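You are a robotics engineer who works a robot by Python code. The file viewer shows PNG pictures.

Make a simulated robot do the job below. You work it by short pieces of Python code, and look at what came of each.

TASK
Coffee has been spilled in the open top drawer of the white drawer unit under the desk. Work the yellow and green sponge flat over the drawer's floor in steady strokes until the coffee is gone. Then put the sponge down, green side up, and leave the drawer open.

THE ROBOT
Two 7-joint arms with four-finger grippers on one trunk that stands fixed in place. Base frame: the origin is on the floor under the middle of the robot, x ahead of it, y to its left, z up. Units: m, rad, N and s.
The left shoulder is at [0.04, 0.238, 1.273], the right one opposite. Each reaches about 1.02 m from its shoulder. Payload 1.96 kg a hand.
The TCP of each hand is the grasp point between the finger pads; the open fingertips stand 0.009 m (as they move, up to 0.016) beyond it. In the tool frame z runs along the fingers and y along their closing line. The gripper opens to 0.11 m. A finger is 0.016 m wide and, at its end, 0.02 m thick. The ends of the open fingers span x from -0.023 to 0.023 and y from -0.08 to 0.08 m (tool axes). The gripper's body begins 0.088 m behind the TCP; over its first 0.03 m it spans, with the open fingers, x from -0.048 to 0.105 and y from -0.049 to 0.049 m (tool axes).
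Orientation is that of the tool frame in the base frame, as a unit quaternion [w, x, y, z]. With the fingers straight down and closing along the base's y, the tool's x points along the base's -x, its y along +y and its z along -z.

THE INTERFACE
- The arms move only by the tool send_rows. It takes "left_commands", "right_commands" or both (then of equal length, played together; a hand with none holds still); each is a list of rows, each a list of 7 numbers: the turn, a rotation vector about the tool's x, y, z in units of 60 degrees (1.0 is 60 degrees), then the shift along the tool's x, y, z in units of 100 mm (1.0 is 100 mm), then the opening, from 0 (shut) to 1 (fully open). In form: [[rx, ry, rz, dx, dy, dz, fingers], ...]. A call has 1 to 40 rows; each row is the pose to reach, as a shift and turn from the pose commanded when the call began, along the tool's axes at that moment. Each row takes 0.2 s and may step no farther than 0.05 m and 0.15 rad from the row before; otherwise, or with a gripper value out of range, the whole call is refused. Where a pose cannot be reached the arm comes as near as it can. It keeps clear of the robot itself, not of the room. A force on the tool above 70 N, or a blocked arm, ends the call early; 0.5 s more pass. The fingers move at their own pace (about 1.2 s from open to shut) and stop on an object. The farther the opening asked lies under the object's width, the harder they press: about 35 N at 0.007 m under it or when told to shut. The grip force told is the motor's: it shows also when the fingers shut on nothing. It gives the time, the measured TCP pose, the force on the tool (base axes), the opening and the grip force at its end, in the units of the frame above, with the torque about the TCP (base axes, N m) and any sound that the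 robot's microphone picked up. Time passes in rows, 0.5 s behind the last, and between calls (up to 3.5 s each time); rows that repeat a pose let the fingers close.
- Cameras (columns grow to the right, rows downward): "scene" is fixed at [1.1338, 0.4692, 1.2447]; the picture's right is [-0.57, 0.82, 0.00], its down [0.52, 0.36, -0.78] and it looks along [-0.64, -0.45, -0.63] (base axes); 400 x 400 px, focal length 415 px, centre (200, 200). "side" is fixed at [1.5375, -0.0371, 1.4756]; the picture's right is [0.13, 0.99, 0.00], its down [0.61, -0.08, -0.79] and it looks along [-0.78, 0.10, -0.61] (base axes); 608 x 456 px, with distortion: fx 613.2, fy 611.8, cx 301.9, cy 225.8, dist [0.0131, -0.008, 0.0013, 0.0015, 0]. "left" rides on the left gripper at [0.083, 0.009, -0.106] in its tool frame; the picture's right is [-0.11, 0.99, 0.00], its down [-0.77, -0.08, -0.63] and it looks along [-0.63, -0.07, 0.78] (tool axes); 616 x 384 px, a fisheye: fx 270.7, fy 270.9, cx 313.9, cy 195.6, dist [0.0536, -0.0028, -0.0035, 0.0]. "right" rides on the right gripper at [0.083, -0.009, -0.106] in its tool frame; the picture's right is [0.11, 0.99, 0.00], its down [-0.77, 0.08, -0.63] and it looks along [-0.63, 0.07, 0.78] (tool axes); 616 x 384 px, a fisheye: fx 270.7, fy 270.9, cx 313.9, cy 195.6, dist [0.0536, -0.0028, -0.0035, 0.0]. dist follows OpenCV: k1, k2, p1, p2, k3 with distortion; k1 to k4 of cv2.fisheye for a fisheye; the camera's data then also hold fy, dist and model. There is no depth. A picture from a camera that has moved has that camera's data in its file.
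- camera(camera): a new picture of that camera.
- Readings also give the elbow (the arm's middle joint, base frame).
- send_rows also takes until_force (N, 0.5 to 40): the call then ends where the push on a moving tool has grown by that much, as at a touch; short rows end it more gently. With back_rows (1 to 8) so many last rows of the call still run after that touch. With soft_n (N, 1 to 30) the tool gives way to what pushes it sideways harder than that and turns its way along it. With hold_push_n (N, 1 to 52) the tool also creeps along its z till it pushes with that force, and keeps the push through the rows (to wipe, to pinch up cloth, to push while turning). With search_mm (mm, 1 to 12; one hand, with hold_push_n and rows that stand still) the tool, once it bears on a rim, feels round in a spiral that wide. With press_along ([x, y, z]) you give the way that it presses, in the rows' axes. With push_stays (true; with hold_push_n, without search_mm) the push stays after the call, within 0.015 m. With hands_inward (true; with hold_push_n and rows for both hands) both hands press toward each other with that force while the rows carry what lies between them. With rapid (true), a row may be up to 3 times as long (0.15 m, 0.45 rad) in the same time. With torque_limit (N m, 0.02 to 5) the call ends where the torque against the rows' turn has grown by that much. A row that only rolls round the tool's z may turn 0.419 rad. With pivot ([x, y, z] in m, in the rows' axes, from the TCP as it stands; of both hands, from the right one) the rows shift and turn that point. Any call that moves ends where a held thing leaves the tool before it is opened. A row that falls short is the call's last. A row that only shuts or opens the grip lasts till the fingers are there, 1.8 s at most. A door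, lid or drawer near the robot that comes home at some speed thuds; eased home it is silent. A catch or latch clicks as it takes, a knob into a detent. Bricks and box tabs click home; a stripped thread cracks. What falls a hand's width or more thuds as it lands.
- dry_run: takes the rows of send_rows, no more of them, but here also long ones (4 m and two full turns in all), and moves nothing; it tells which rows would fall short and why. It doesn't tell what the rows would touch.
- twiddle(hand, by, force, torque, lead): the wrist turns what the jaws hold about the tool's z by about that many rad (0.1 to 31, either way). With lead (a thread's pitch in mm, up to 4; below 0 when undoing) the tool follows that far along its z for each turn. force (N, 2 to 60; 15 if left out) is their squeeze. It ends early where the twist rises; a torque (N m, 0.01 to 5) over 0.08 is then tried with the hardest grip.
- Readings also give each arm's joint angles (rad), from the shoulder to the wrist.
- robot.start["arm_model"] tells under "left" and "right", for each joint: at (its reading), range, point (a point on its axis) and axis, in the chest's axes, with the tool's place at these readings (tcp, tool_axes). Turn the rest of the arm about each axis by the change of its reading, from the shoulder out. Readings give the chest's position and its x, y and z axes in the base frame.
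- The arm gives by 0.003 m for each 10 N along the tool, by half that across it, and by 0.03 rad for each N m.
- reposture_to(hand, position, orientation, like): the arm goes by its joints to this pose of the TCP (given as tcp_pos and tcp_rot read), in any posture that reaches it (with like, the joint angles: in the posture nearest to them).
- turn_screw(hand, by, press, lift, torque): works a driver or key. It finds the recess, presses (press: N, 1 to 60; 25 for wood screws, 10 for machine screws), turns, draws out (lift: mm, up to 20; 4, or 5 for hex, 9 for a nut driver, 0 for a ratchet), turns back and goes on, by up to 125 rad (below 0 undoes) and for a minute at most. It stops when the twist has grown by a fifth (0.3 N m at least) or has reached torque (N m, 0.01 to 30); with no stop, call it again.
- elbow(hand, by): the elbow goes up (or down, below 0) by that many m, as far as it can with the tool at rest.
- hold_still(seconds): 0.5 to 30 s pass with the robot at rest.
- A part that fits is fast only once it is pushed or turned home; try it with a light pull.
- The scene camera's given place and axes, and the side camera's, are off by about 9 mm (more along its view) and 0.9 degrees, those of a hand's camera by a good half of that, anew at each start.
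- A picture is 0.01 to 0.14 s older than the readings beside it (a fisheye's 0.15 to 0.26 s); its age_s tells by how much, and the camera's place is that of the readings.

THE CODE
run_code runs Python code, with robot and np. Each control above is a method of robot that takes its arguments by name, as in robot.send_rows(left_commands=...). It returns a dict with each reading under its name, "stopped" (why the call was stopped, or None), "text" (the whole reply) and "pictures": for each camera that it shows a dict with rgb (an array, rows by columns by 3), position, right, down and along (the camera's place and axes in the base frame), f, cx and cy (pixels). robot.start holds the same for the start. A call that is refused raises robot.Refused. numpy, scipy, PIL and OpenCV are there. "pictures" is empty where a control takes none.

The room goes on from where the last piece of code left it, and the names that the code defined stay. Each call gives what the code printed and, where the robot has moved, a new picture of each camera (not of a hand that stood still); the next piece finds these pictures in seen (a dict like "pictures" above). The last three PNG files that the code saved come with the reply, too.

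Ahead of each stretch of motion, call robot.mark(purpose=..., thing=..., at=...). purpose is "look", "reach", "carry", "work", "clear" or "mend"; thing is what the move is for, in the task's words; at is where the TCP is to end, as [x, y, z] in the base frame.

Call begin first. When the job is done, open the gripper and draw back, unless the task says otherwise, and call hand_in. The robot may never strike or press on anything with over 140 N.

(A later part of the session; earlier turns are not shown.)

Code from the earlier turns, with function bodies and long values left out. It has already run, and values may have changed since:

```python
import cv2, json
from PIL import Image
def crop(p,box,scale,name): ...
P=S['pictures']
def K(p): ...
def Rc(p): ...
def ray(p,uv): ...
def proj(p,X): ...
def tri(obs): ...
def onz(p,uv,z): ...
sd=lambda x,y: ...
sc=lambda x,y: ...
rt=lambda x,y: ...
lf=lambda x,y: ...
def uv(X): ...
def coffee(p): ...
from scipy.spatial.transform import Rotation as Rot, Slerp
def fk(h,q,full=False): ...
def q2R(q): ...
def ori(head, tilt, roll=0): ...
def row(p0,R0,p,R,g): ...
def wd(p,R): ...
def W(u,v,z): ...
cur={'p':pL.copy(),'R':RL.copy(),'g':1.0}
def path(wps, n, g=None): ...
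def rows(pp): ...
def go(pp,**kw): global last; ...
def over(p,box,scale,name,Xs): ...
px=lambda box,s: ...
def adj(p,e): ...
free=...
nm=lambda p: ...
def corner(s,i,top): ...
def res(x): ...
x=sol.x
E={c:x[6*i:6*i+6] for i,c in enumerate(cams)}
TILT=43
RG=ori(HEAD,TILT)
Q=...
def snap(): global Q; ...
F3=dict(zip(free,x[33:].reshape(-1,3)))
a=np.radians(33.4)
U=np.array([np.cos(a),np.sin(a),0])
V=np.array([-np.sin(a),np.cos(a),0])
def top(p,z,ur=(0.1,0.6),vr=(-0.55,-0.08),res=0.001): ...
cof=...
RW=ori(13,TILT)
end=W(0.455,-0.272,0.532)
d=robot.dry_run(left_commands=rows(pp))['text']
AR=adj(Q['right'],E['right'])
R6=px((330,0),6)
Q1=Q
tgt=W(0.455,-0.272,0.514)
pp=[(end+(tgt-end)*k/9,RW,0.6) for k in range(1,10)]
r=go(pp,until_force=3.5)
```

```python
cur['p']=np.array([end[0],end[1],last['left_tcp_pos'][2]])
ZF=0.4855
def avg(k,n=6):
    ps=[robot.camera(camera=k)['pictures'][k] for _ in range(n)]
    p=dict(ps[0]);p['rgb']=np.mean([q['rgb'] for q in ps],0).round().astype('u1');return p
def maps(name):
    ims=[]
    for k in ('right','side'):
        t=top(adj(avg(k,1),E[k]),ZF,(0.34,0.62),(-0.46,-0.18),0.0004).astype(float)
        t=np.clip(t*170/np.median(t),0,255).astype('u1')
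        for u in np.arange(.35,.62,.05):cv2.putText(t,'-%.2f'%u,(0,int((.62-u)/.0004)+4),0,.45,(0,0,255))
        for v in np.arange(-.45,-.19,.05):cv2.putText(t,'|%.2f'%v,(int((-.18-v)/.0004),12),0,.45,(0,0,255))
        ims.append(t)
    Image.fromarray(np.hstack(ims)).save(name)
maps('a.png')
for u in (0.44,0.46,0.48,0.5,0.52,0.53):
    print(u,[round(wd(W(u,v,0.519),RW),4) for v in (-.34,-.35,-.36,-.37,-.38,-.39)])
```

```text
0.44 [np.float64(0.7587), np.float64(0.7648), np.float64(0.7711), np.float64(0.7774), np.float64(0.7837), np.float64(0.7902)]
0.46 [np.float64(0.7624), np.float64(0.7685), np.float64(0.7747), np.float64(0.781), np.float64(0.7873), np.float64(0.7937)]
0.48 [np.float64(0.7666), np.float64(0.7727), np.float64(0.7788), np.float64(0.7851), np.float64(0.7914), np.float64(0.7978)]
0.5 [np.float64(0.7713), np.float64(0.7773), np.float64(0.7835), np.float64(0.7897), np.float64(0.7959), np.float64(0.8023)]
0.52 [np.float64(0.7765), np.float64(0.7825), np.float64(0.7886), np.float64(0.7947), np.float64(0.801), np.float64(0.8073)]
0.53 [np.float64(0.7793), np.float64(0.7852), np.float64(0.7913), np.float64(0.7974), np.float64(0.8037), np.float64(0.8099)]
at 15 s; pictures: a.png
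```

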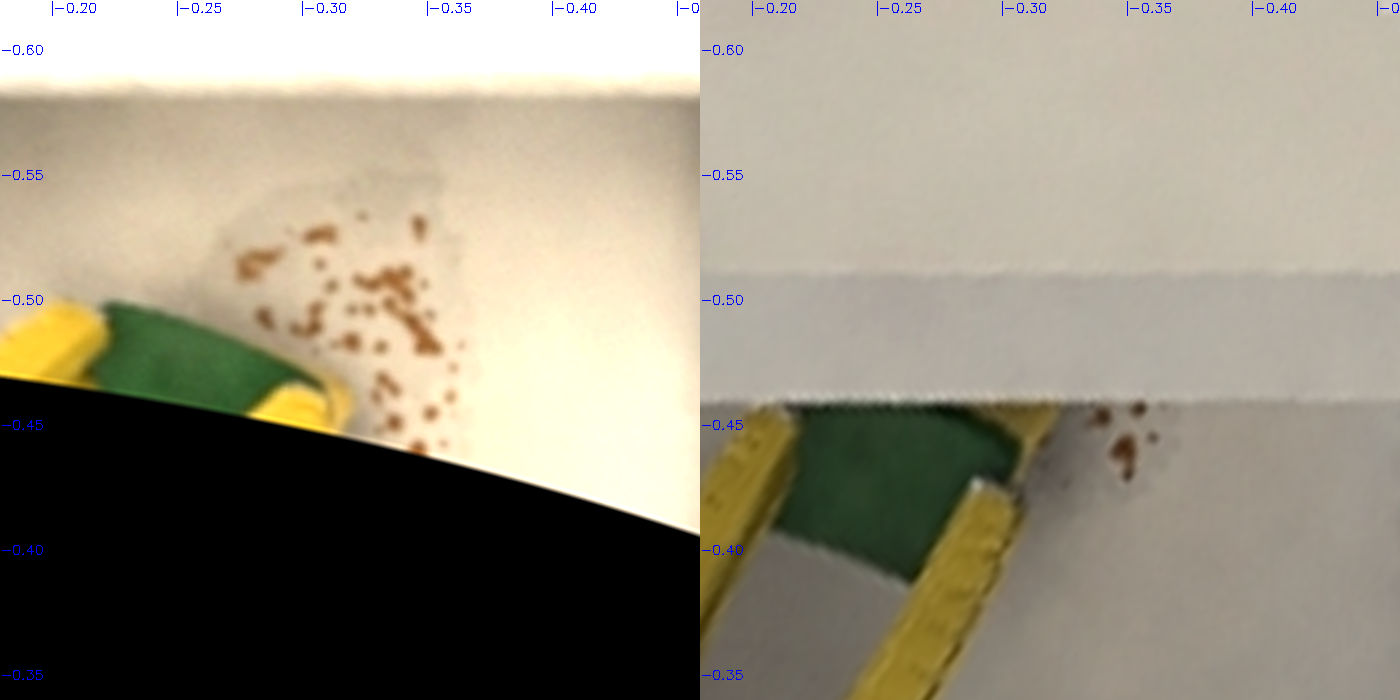

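```python
def strokes(pl,n=5,R=None):
    R=cur['R'] if R is None else R
    out=[];p=cur['p'].copy()
    for u,v in pl:
        q=W(u,v,p[2])
        for k in range(1,n+1):
            s=k/n;s=0.5*s+0.5*(1-np.cos(np.pi*s))/2
            out.append((p+(q-p)*s,R,cur['g']))
        p=q
    return out
pp=strokes([(0.437,-0.37),(0.44,-0.27),(0.47,-0.366),(0.48,-0.268),(0.505,-0.353),(0.512,-0.266),(0.529,-0.343),(0.529,-0.266)])
d=robot.dry_run(left_commands=rows(pp))['text'];print(d)
if 'every row' in d:
    robot.mark(purpose='work',thing="coffee on the drawer's floor",at=pp[-1][0].tolist())
    r=go(pp,hold_push_n=4.5,press_along=(RW.T@[0,0,-1.]).tolist());print(r['stopped'],uv(np.array(r['left_tcp_pos'])))
    snap();maps('b.png');crop(Q['left'],(60,0,560,280),3,'a.png')
```

```text
every row is in reach
t: 24.7
left_tcp_pos: [0.59, 0.0668, 0.5185]
left_tcp_rot: [0.364, -0.106, 0.925, 0.04]
left_ft_force: [1.5, -2.4, 4.9]
left_ft_torque: [-0.03, 0.06, -0.02]
left_grip_width: 0.0676
left_finger_force: 8.0
left_joint angles: [0.656, 0.096, -1.73, 0.881, 0.215, -1.115, 2.264]
left_elbow: [0.3051, 0.248, 0.9147]
left joints allow a turn about the tool's z of: [5.76, -1.571]
None [ 0.5293 -0.269   0.5185]
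at 25 s; pictures: scene, left, side, b.png, a.png
```

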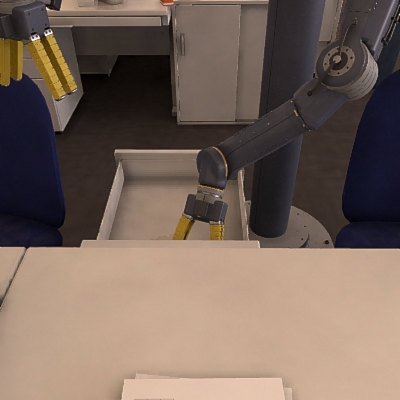

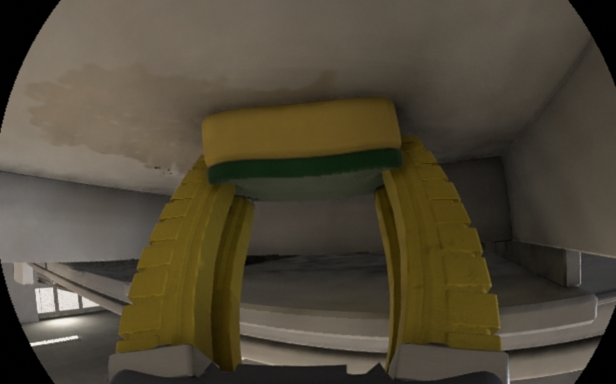

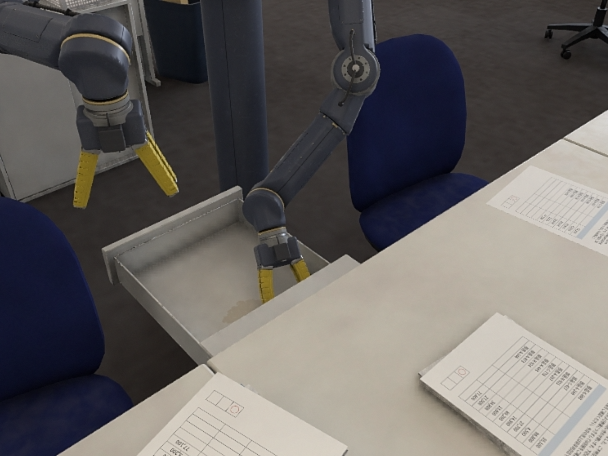

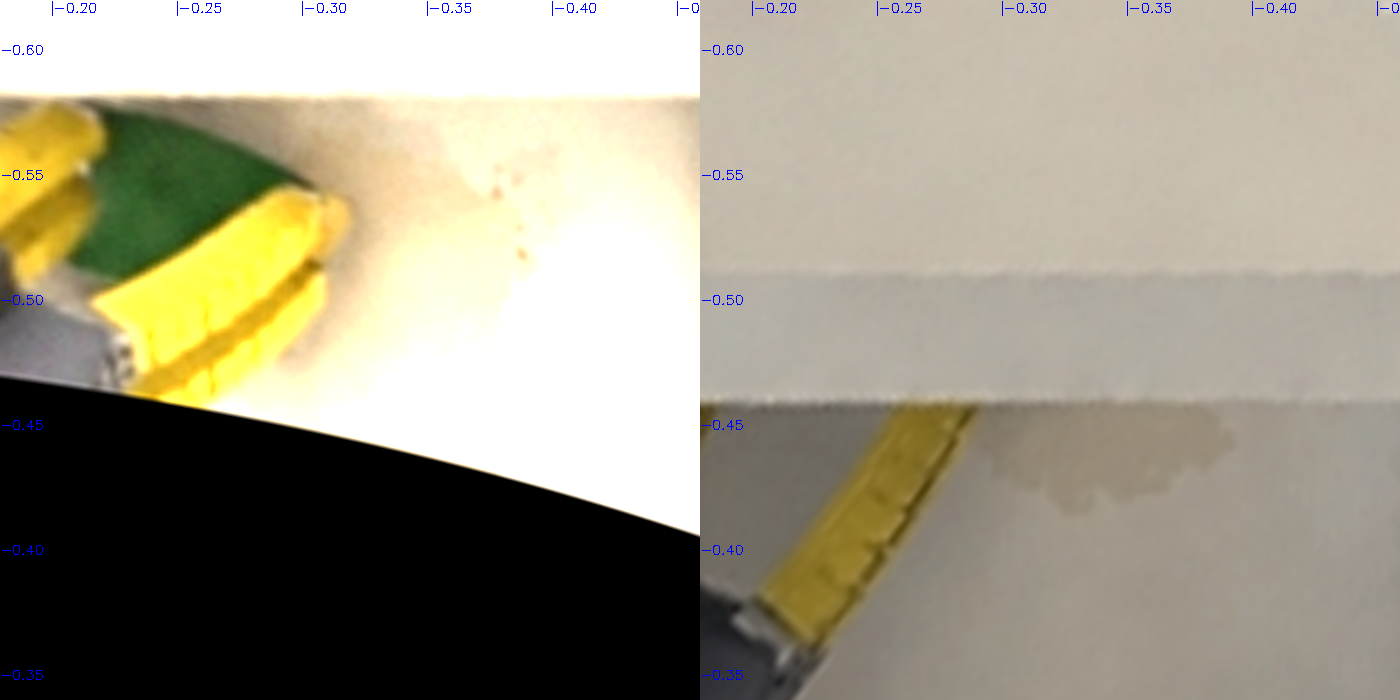

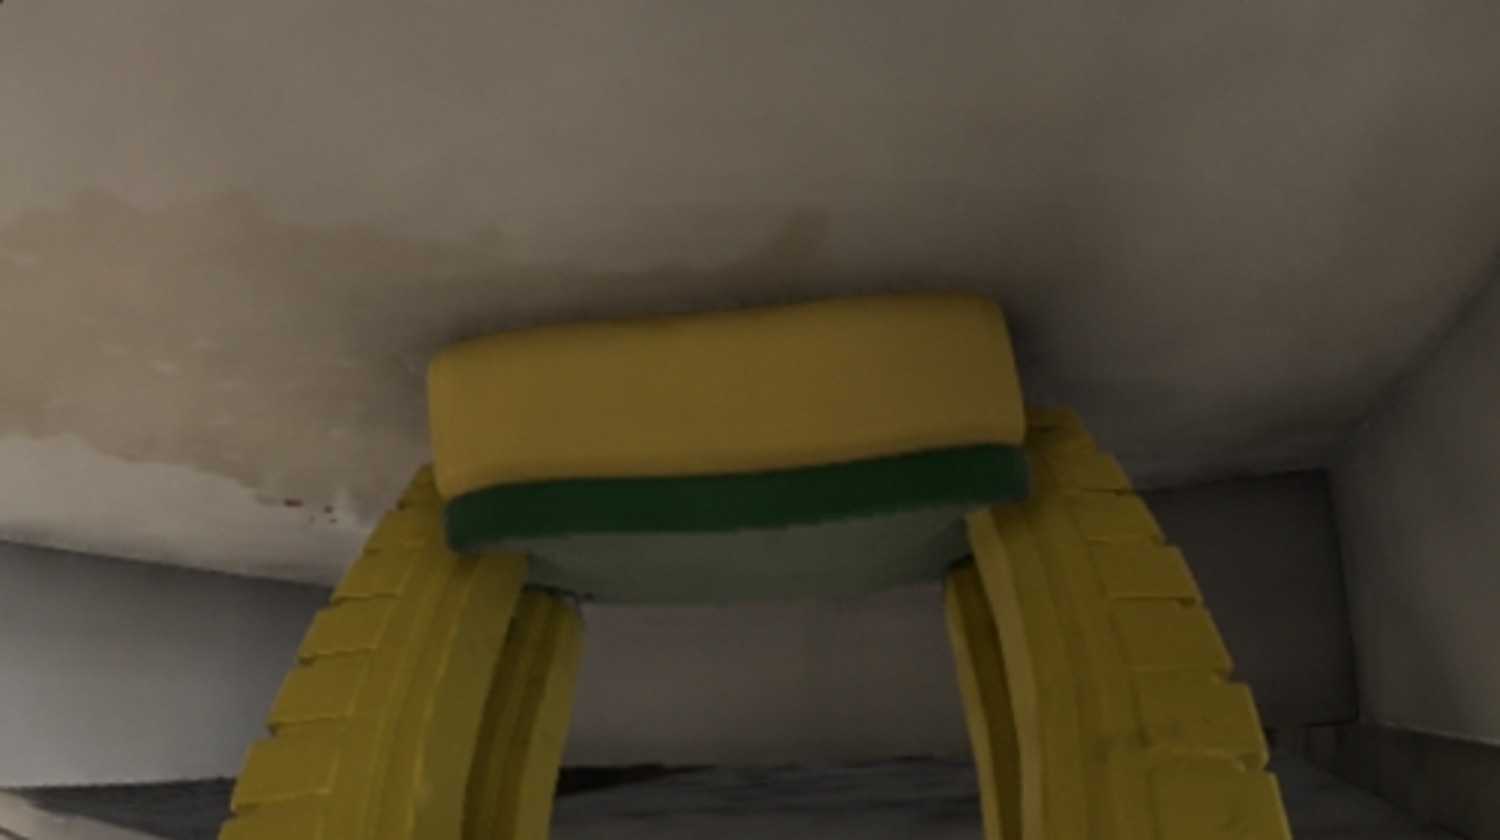

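```python
cur['p'][2]=last['left_tcp_pos'][2]
def maps(name,ks=('right','side','left')):
    ims=[];rs=0.0006
    for k in ks:
        t=top(adj(avg(k,1),E[k]),ZF,(0.34,0.64),(-0.47,-0.16),rs).astype(float)
        g=cv2.GaussianBlur(t,(0,0),2);c=(g[...,0]-g[...,2])/(g.sum(2)+1)*3;ok=t.sum(2)>60
        c=np.clip(128-(c-np.median(c[ok]))*900,0,255)
        t=np.clip(t*220/np.percentile(t[ok],97),0,255)
        t=np.vstack([t,np.dstack([c]*3)]).astype('u1').copy();H=t.shape[0]//2
        for o in (0,H):
            for u in np.arange(.35,.63,.05):cv2.putText(t,'_%.2f'%u,(0,o+int((.64-u)/rs)),0,.4,(0,0,255))
            for v in np.arange(-.45,-.19,.05):cv2.putText(t,'|%.2f'%v,(int((-.16-v)/rs),o+12),0,.4,(0,0,255))
        ims.append(t)
    Image.fromarray(np.hstack(ims)).save(name)
maps('a.png')
G=[[xx,yy,zz] for xx in np.linspace(-.048,.105,12) for yy in(-.049,.049) for zz in(-.088,-.118)]
G+=[[xx,yy,zz] for xx in(-.023,.023) for yy in(-.058,.058) for zz in np.linspace(-.088,.014,12)]
G=np.array(G)
def clr(p,R):
    X=p+G@R.T;u=X@U;v=X@V;z=X[:,2]
    d=np.hypot(np.maximum(.551-u,0),np.maximum(np.maximum(z-.603,.575-z),0))
    return round(d.min(),3),round(-.143-v[z<.565].max(),3)
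for head in (13,5,-5,-15):
  R=ori(head,TILT)
  for u,v in ((.53,-.37),(.54,-.38),(.55,-.38),(.55,-.36),(.5,-.40),(.55,-.3)):
    p=W(u,v,.5185);print(head,u,v,round(wd(p,R),4),clr(p,R))
for head in (13,20,28,33):
  R=ori(head,TILT)
  for u,v in ((.55,-.25),(.56,-.24),(.56,-.31)):
    p=W(u,v,.5185);print(head,u,v,round(wd(p,R),4),clr(p,R))
```

```text
13 0.53 -0.37 0.7978 (np.float64(0.016), np.float64(0.126))
13 0.54 -0.38 0.8068 (np.float64(0.008), np.float64(0.136))
13 0.55 -0.38 0.8097 (np.float64(0.003), np.float64(0.136))
13 0.55 -0.36 0.7975 (np.float64(0.003), np.float64(0.116))
13 0.5 -0.4 0.8091 (np.float64(0.038), np.float64(0.156))
13 0.55 -0.3 0.7627 (np.float64(0.003), np.float64(0.056))
5 0.53 -0.37 0.7883 (np.float64(0.01), np.float64(0.109))
5 0.54 -0.38 0.7973 (np.float64(0.004), np.float64(0.119))
5 0.55 -0.38 0.8004 (np.float64(0.0), np.float64(0.119))
5 0.55 -0.36 0.7885 (np.float64(0.0), np.float64(0.099))
5 0.5 -0.4 0.7987 (np.float64(0.033), np.float64(0.139))
5 0.55 -0.3 0.7548 (np.float64(0.0), np.float64(0.039))
-5 0.53 -0.37 0.7795 (np.float64(0.004), np.float64(0.091))
-5 0.54 -0.38 0.7885 (np.float64(0.0), np.float64(0.101))
-5 0.55 -0.38 0.7918 (np.float64(0.0), np.float64(0.101))
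-5 0.55 -0.36 0.7803 (np.float64(0.0), np.float64(0.081))
-5 0.5 -0.4 0.7885 (np.float64(0.026), np.float64(0.121))
-5 0.55 -0.3 0.7481 (np.float64(0.0), np.float64(0.021))
-15 0.53 -0.37 0.7745 (np.float64(0.0), np.float64(0.077))
-15 0.54 -0.38 0.7835 (np.float64(0.0), np.float64(0.087))
-15 0.55 -0.38 0.787 (np.float64(0.0), np.float64(0.087))
-15 0.55 -0.36 0.776 (np.float64(0.0), np.float64(0.067))
-15 0.5 -0.4 0.7821 (np.float64(0.018), np.float64(0.107))
-15 0.55 -0.3 0.7452 (np.float64(0.0), np.float64(0.007))
13 0.55 -0.25 0.7361 (np.float64(0.003), np.float64(0.006))
13 0.56 -0.24 0.7345 (np.float64(0.0), np.float64(-0.004))
13 0.56 -0.31 0.7714 (np.float64(0.0), np.float64(0.066))
20 0.55 -0.25 0.7437 (np.float64(0.006), np.float64(0.023))
20 0.56 -0.24 0.7418 (np.float64(0.001), np.float64(0.013))
20 0.56 -0.31 0.78 (np.float64(0.001), np.float64(0.083))
28 0.55 -0.25 0.7541 (np.float64(0.013), np.float64(0.043))
28 0.56 -0.24 0.7518 (np.float64(0.005), np.float64(0.033))
28 0.56 -0.31 0.7915 (np.float64(0.005), np.float64(0.103))
33 0.55 -0.25 0.7614 (np.float64(0.016), np.float64(0.049))
33 0.56 -0.24 0.7589 (np.float64(0.009), np.float64(0.039))
33 0.56 -0.31 0.7994 (np.float64(0.009), np.float64(0.109))
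at 26 s; pictures: a.png
```

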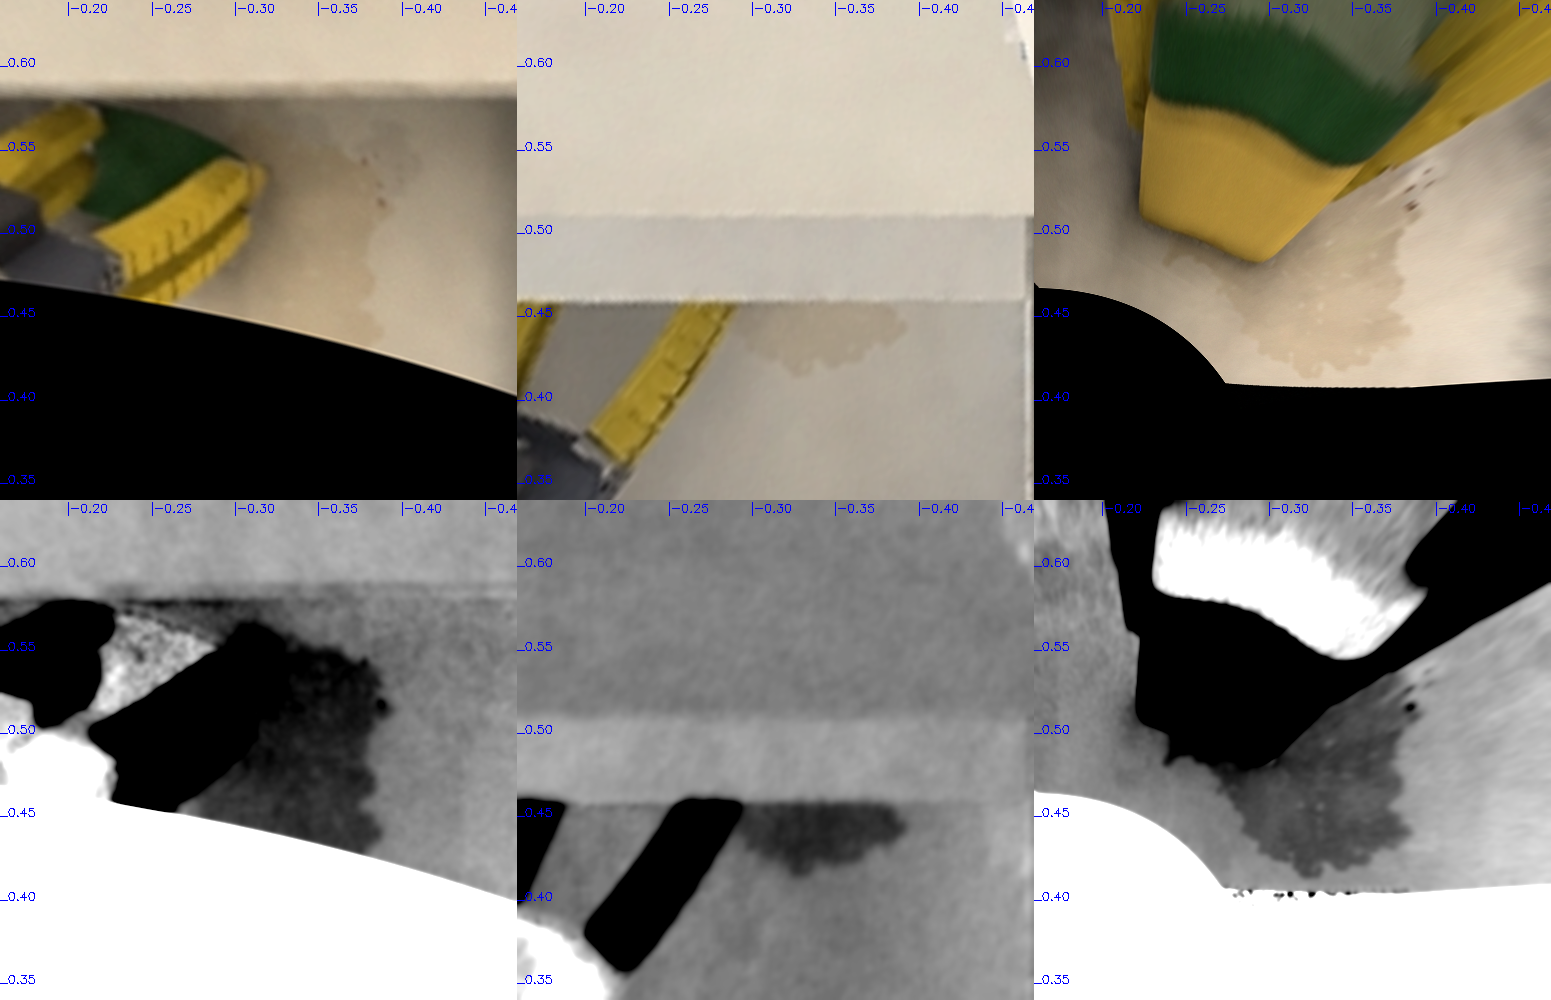

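```python
edge=[W(.551,v,z) for v in np.arange(-.51,-.12,.03) for z in (.603,.583)]+[W(.551,-.1226,.603),W(.551,-.1226,.583)]
over(adj(Q1['left'],E['left']),(0,190,616,384),3,'a.png',edge)
over(adj(Q['left'],E['left']),(0,190,616,384),3,'b.png',edge)
pT=np.array(last['left_tcp_pos']);RT=q2R(last['left_tcp_rot'])
over(adj(Q['side'],E['side']),(230,200,370,320),8,'c.png',[pT+RT@g for g in G if g[0]<0]+edge)
```

```text
at 26 s; pictures: a.png, b.png, c.png
```

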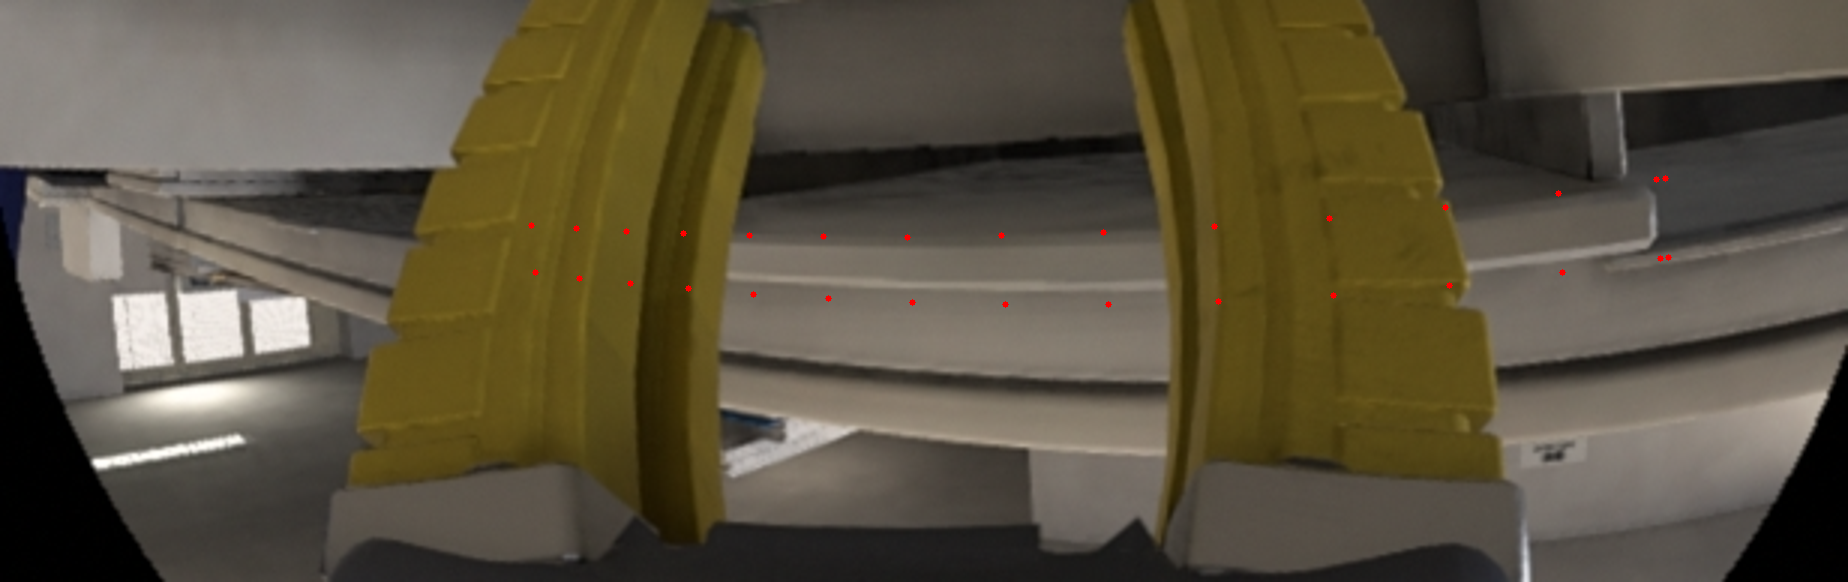

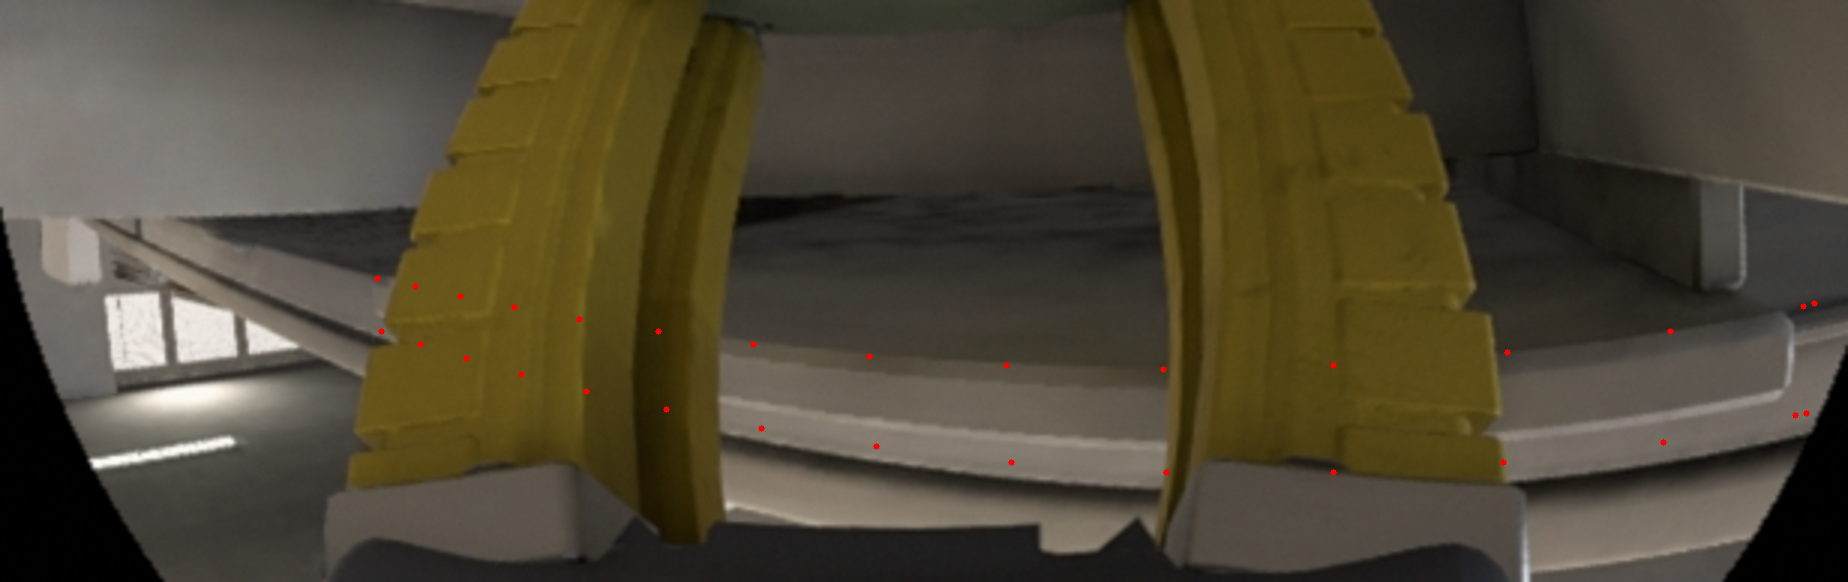

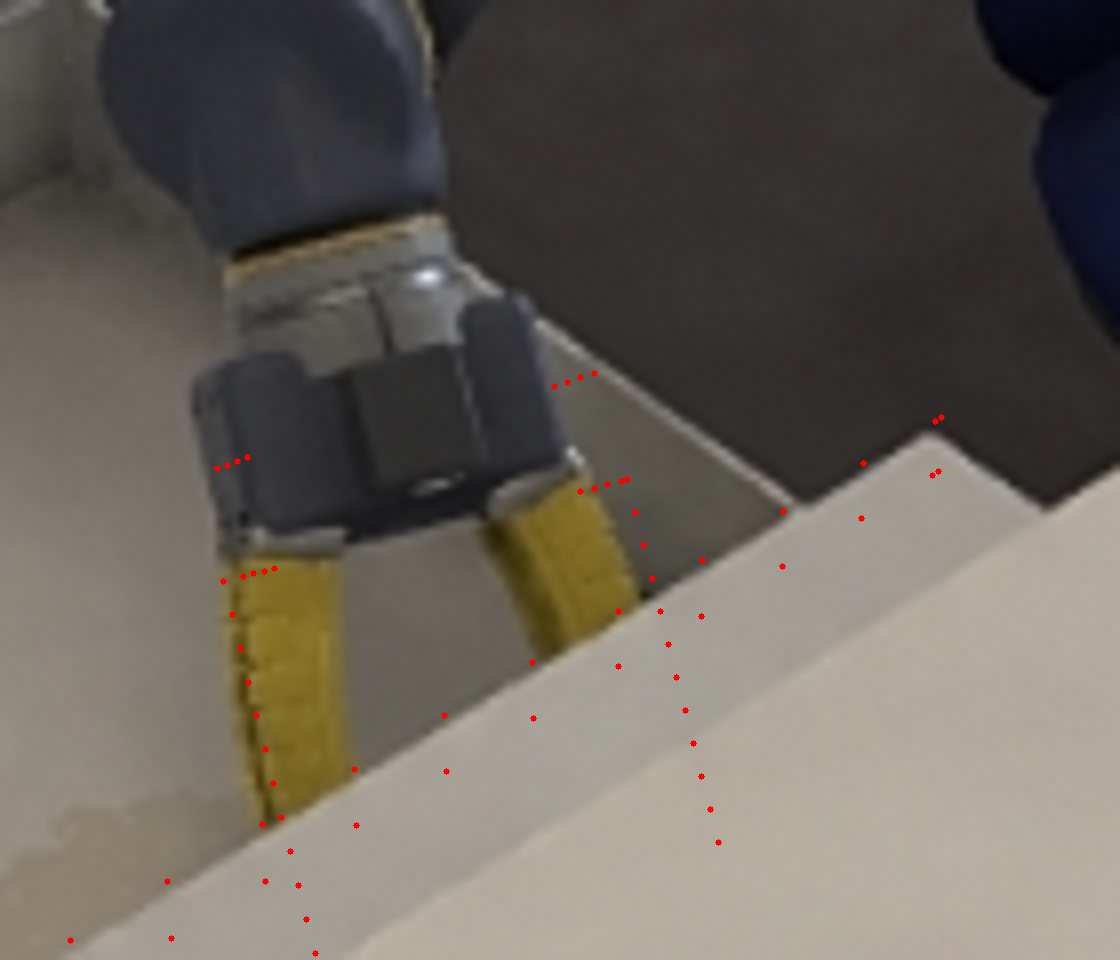

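```python
G=[[xx,yy,zz] for xx in np.linspace(-.027,.105,12) for yy in(-.049,.049) for zz in(-.088,-.118)]
G+=[[-.048,yy,zz] for yy in(-.022,.022) for zz in(-.088,-.118)]
G+=[[xx,yy,zz] for xx in(-.023,.023) for yy in(-.055,.055) for zz in np.linspace(-.088,.014,40)]
G=np.array(G)
def clr(p,R):
    X=p+G@R.T;u=X@U;v=X@V;z=X[:,2]
    d=np.hypot(np.maximum(.551-u,0),np.maximum(np.maximum(z-.601,.583-z),0))
    return round(float(d.min()),4),round(float(-.143-v[z<.565].max()),4) if (z<.565).any() else 1
def chk(pp):
    c=np.array([clr(q[0],q[1]) for q in pp]);w=max(wd(q[0],q[1]) for q in pp)
    d=robot.dry_run(left_commands=rows(pp))['text'];print(c.min(0),round(w,4),d)
    return 'every row' in d and c.min()>0.004
R0=ori(0,TILT);tgt=W(0.536,-0.372,0.5195)
pp=path([(W(.52,-.28,.534),ori(11,TILT)),(W(.519,-.364,.534),R0),(tgt,R0)],11)
if chk(pp):
    robot.mark(purpose='work',thing="coffee on the drawer's floor",at=tgt.tolist())
    r=go(pp);print(r['stopped'],uv(np.array(r['left_tcp_pos'])))
    maps('a.png')
```

```text
[0.0063 0.0233] 0.7857 every row is in reach
t: 28.3
left_tcp_pos: [0.6526, -0.0168, 0.5188]
left_tcp_rot: [0.367, 0.001, 0.93, -0.001]
left_ft_force: [-2.2, -0.3, 4.5]
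left_ft_torque: [-0.02, 0.05, 0.02]
left_grip_width: 0.0683
left_finger_force: 7.6
left_joint angles: [0.7, -0.213, -1.88, 0.281, 0.175, -0.576, 1.993]
left_elbow: [0.3085, 0.1134, 0.9406]
left joints allow a turn about the tool's z of: [5.236, -1.047]
None [ 0.5356 -0.3733  0.5188]
at 28 s; pictures: scene, left, side, a.png
```

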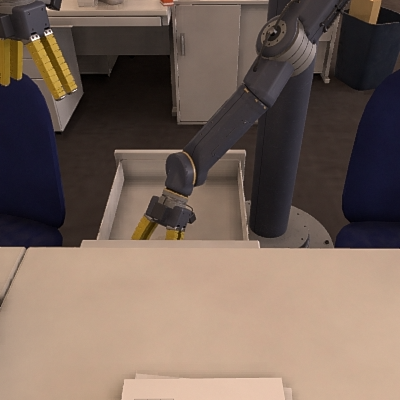

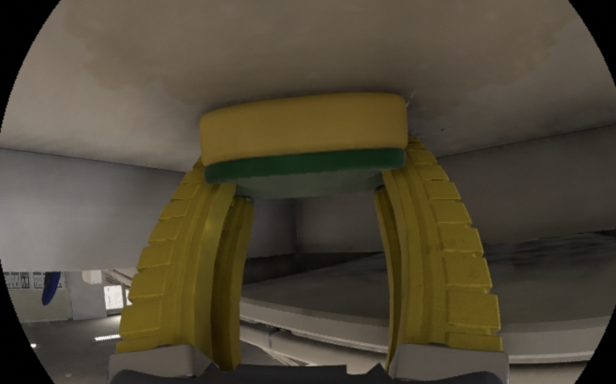

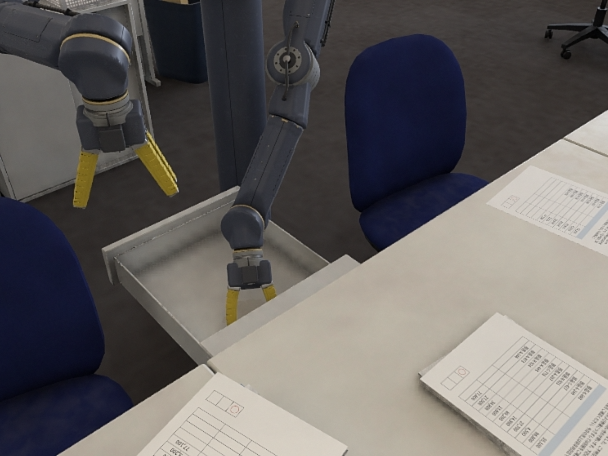

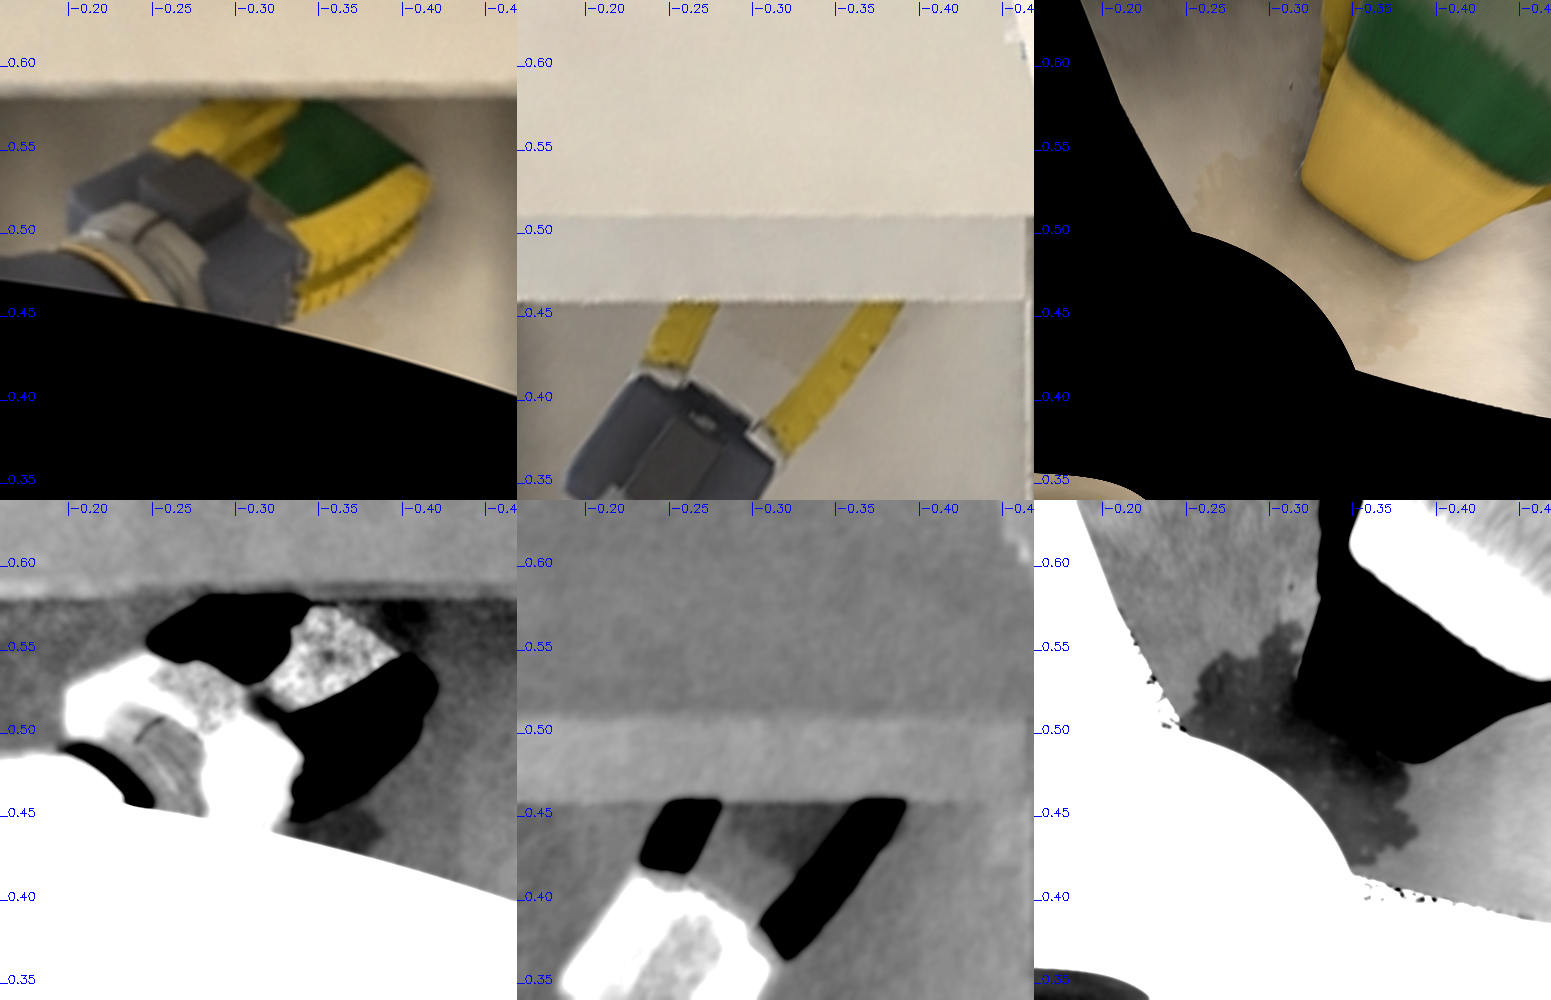

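```python
def hv(v): return float(np.clip(20*(v+0.372)/0.122,0,22))
def strokes(pl,n=6):
    out=[];p=cur['p'].copy();R=cur['R']
    for t in pl:
        u,v=t[:2];q=W(u,v,p[2]);R2=ori(t[2] if len(t)>2 else hv(v),TILT);sl=Slerp([0,1],Rot.from_matrix([R,R2]))
        for k in range(1,n+1):
            s=k/n;s=0.5*s+0.5*(1-np.cos(np.pi*s))/2
            out.append((p+(q-p)*s,sl(min(s,1)).as_matrix(),cur['g']))
        p=q;R=R2
    return out
def wipe(pp,F=4.5):
    if chk(pp):
        robot.mark(purpose='work',thing="coffee on the drawer's floor",at=pp[-1][0].tolist())
        r=go(pp,hold_push_n=F,press_along=(cur['R'].T@[0,0,-1.]).tolist());print(r['stopped'],uv(np.array(r['left_tcp_pos'])))
        cur['p'][2]=r['left_tcp_pos'][2]
        snap();maps('a.png')
pp=strokes([(0.548,-0.26),(0.515,-0.372),(0.505,-0.25),(0.475,-0.385),(0.46,-0.255),(0.43,-0.385)],6)
wipe(pp)
```

```text
[0.0069 0.0229] 0.7804 every row is in reach
t: 36.7
left_tcp_pos: [0.5708, -0.0845, 0.5174]
left_tcp_rot: [0.369, -0.003, 0.929, 0.003]
left_ft_force: [-0.6, 1.5, 4.4]
left_ft_torque: [0.05, 0.03, -0.08]
left_grip_width: 0.0683
left_finger_force: 8.1
left_joint angles: [0.559, -0.168, -1.543, 0.611, -0.038, -0.93, 1.991]
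left_elbow: [0.2654, 0.1329, 0.9076]
left joints allow a turn about the tool's z of: [5.411, -0.698]
None [ 0.43   -0.3848  0.5174]
at 37 s; pictures: scene, left, side, a.png
```

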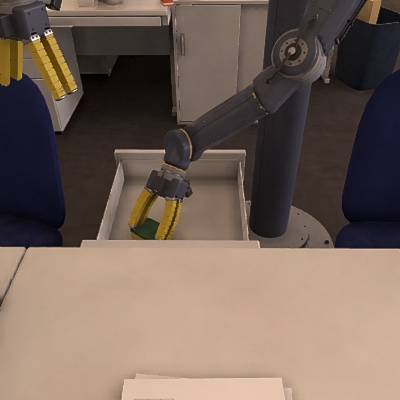

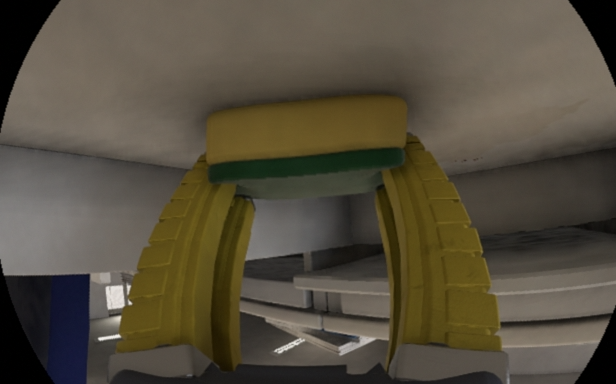

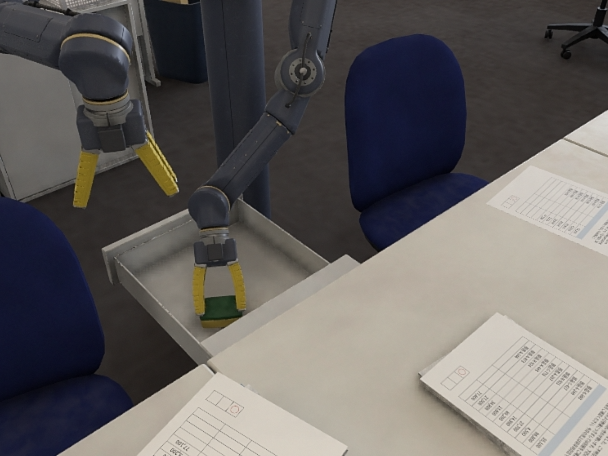

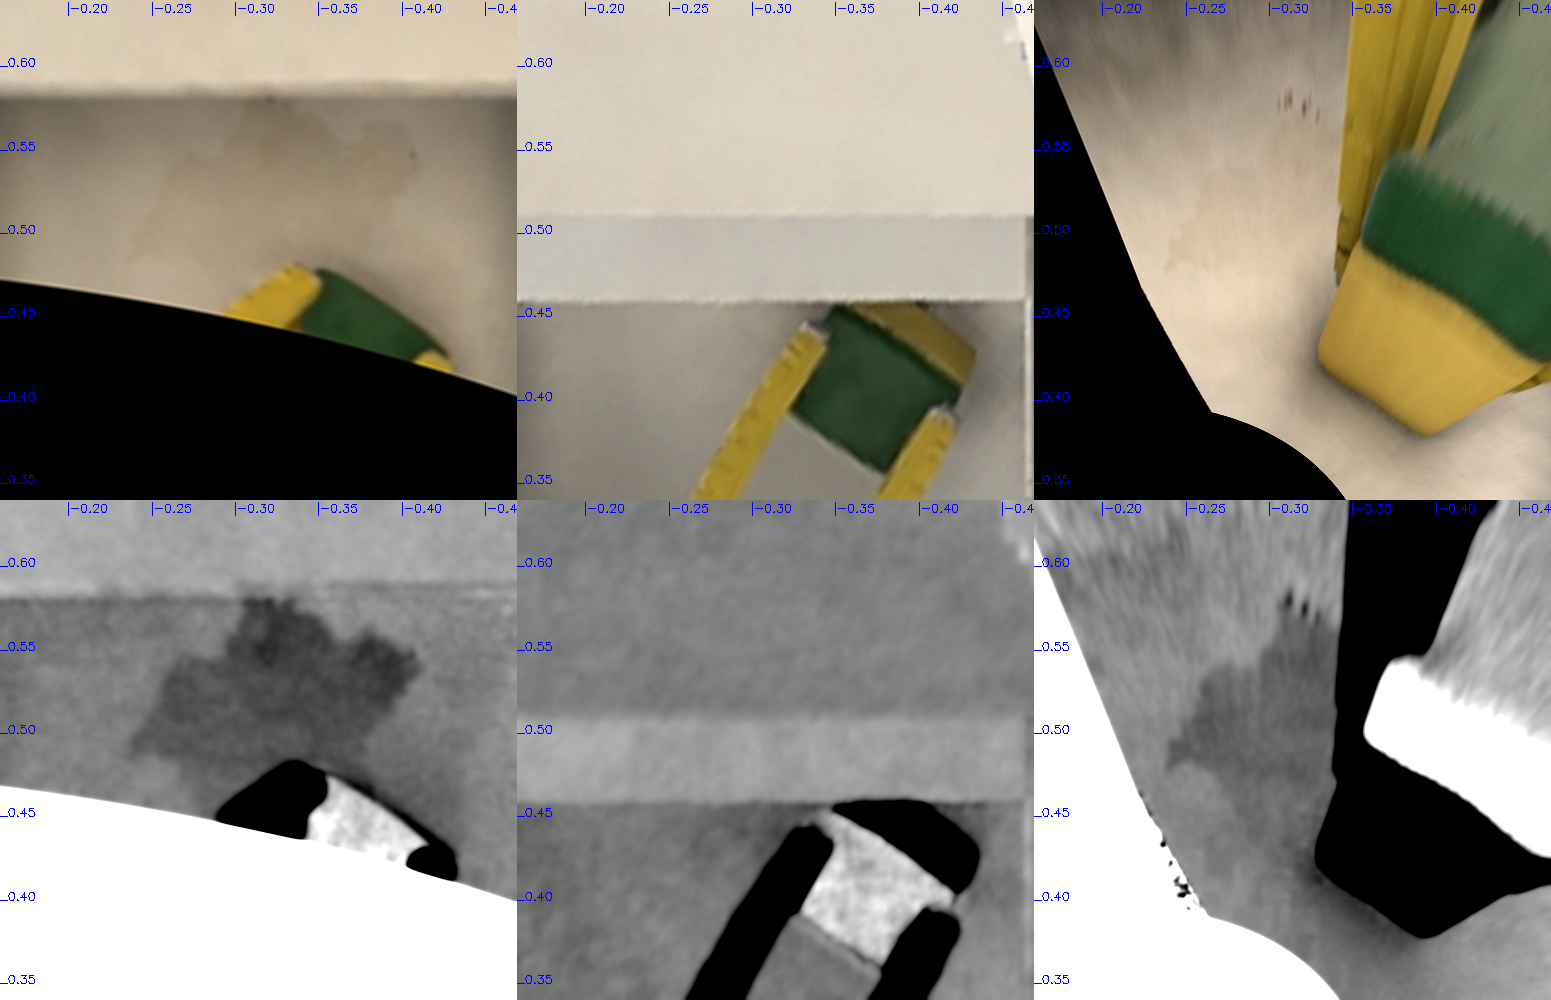

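```python
def enh(p,box,scale,name):
    a=p['rgb'][box[1]:box[3],box[0]:box[2]].astype(float)
    b=cv2.GaussianBlur(a,(0,0),12);o=np.clip(b/b.mean()*150+(a-b)*4,0,255).astype('u1')
    Image.fromarray(o).resize((o.shape[1]*scale,o.shape[0]*scale),Image.BICUBIC).save(name)
pl=avg('left');pr=avg('right')
enh(pl,(400,60,616,200),7,'a.png');enh(pr,(350,0,530,80),8,'b.png')
print(robot.camera(camera='left')['text'])
```

```text
taken
at 37 s; pictures: a.png, b.png
```

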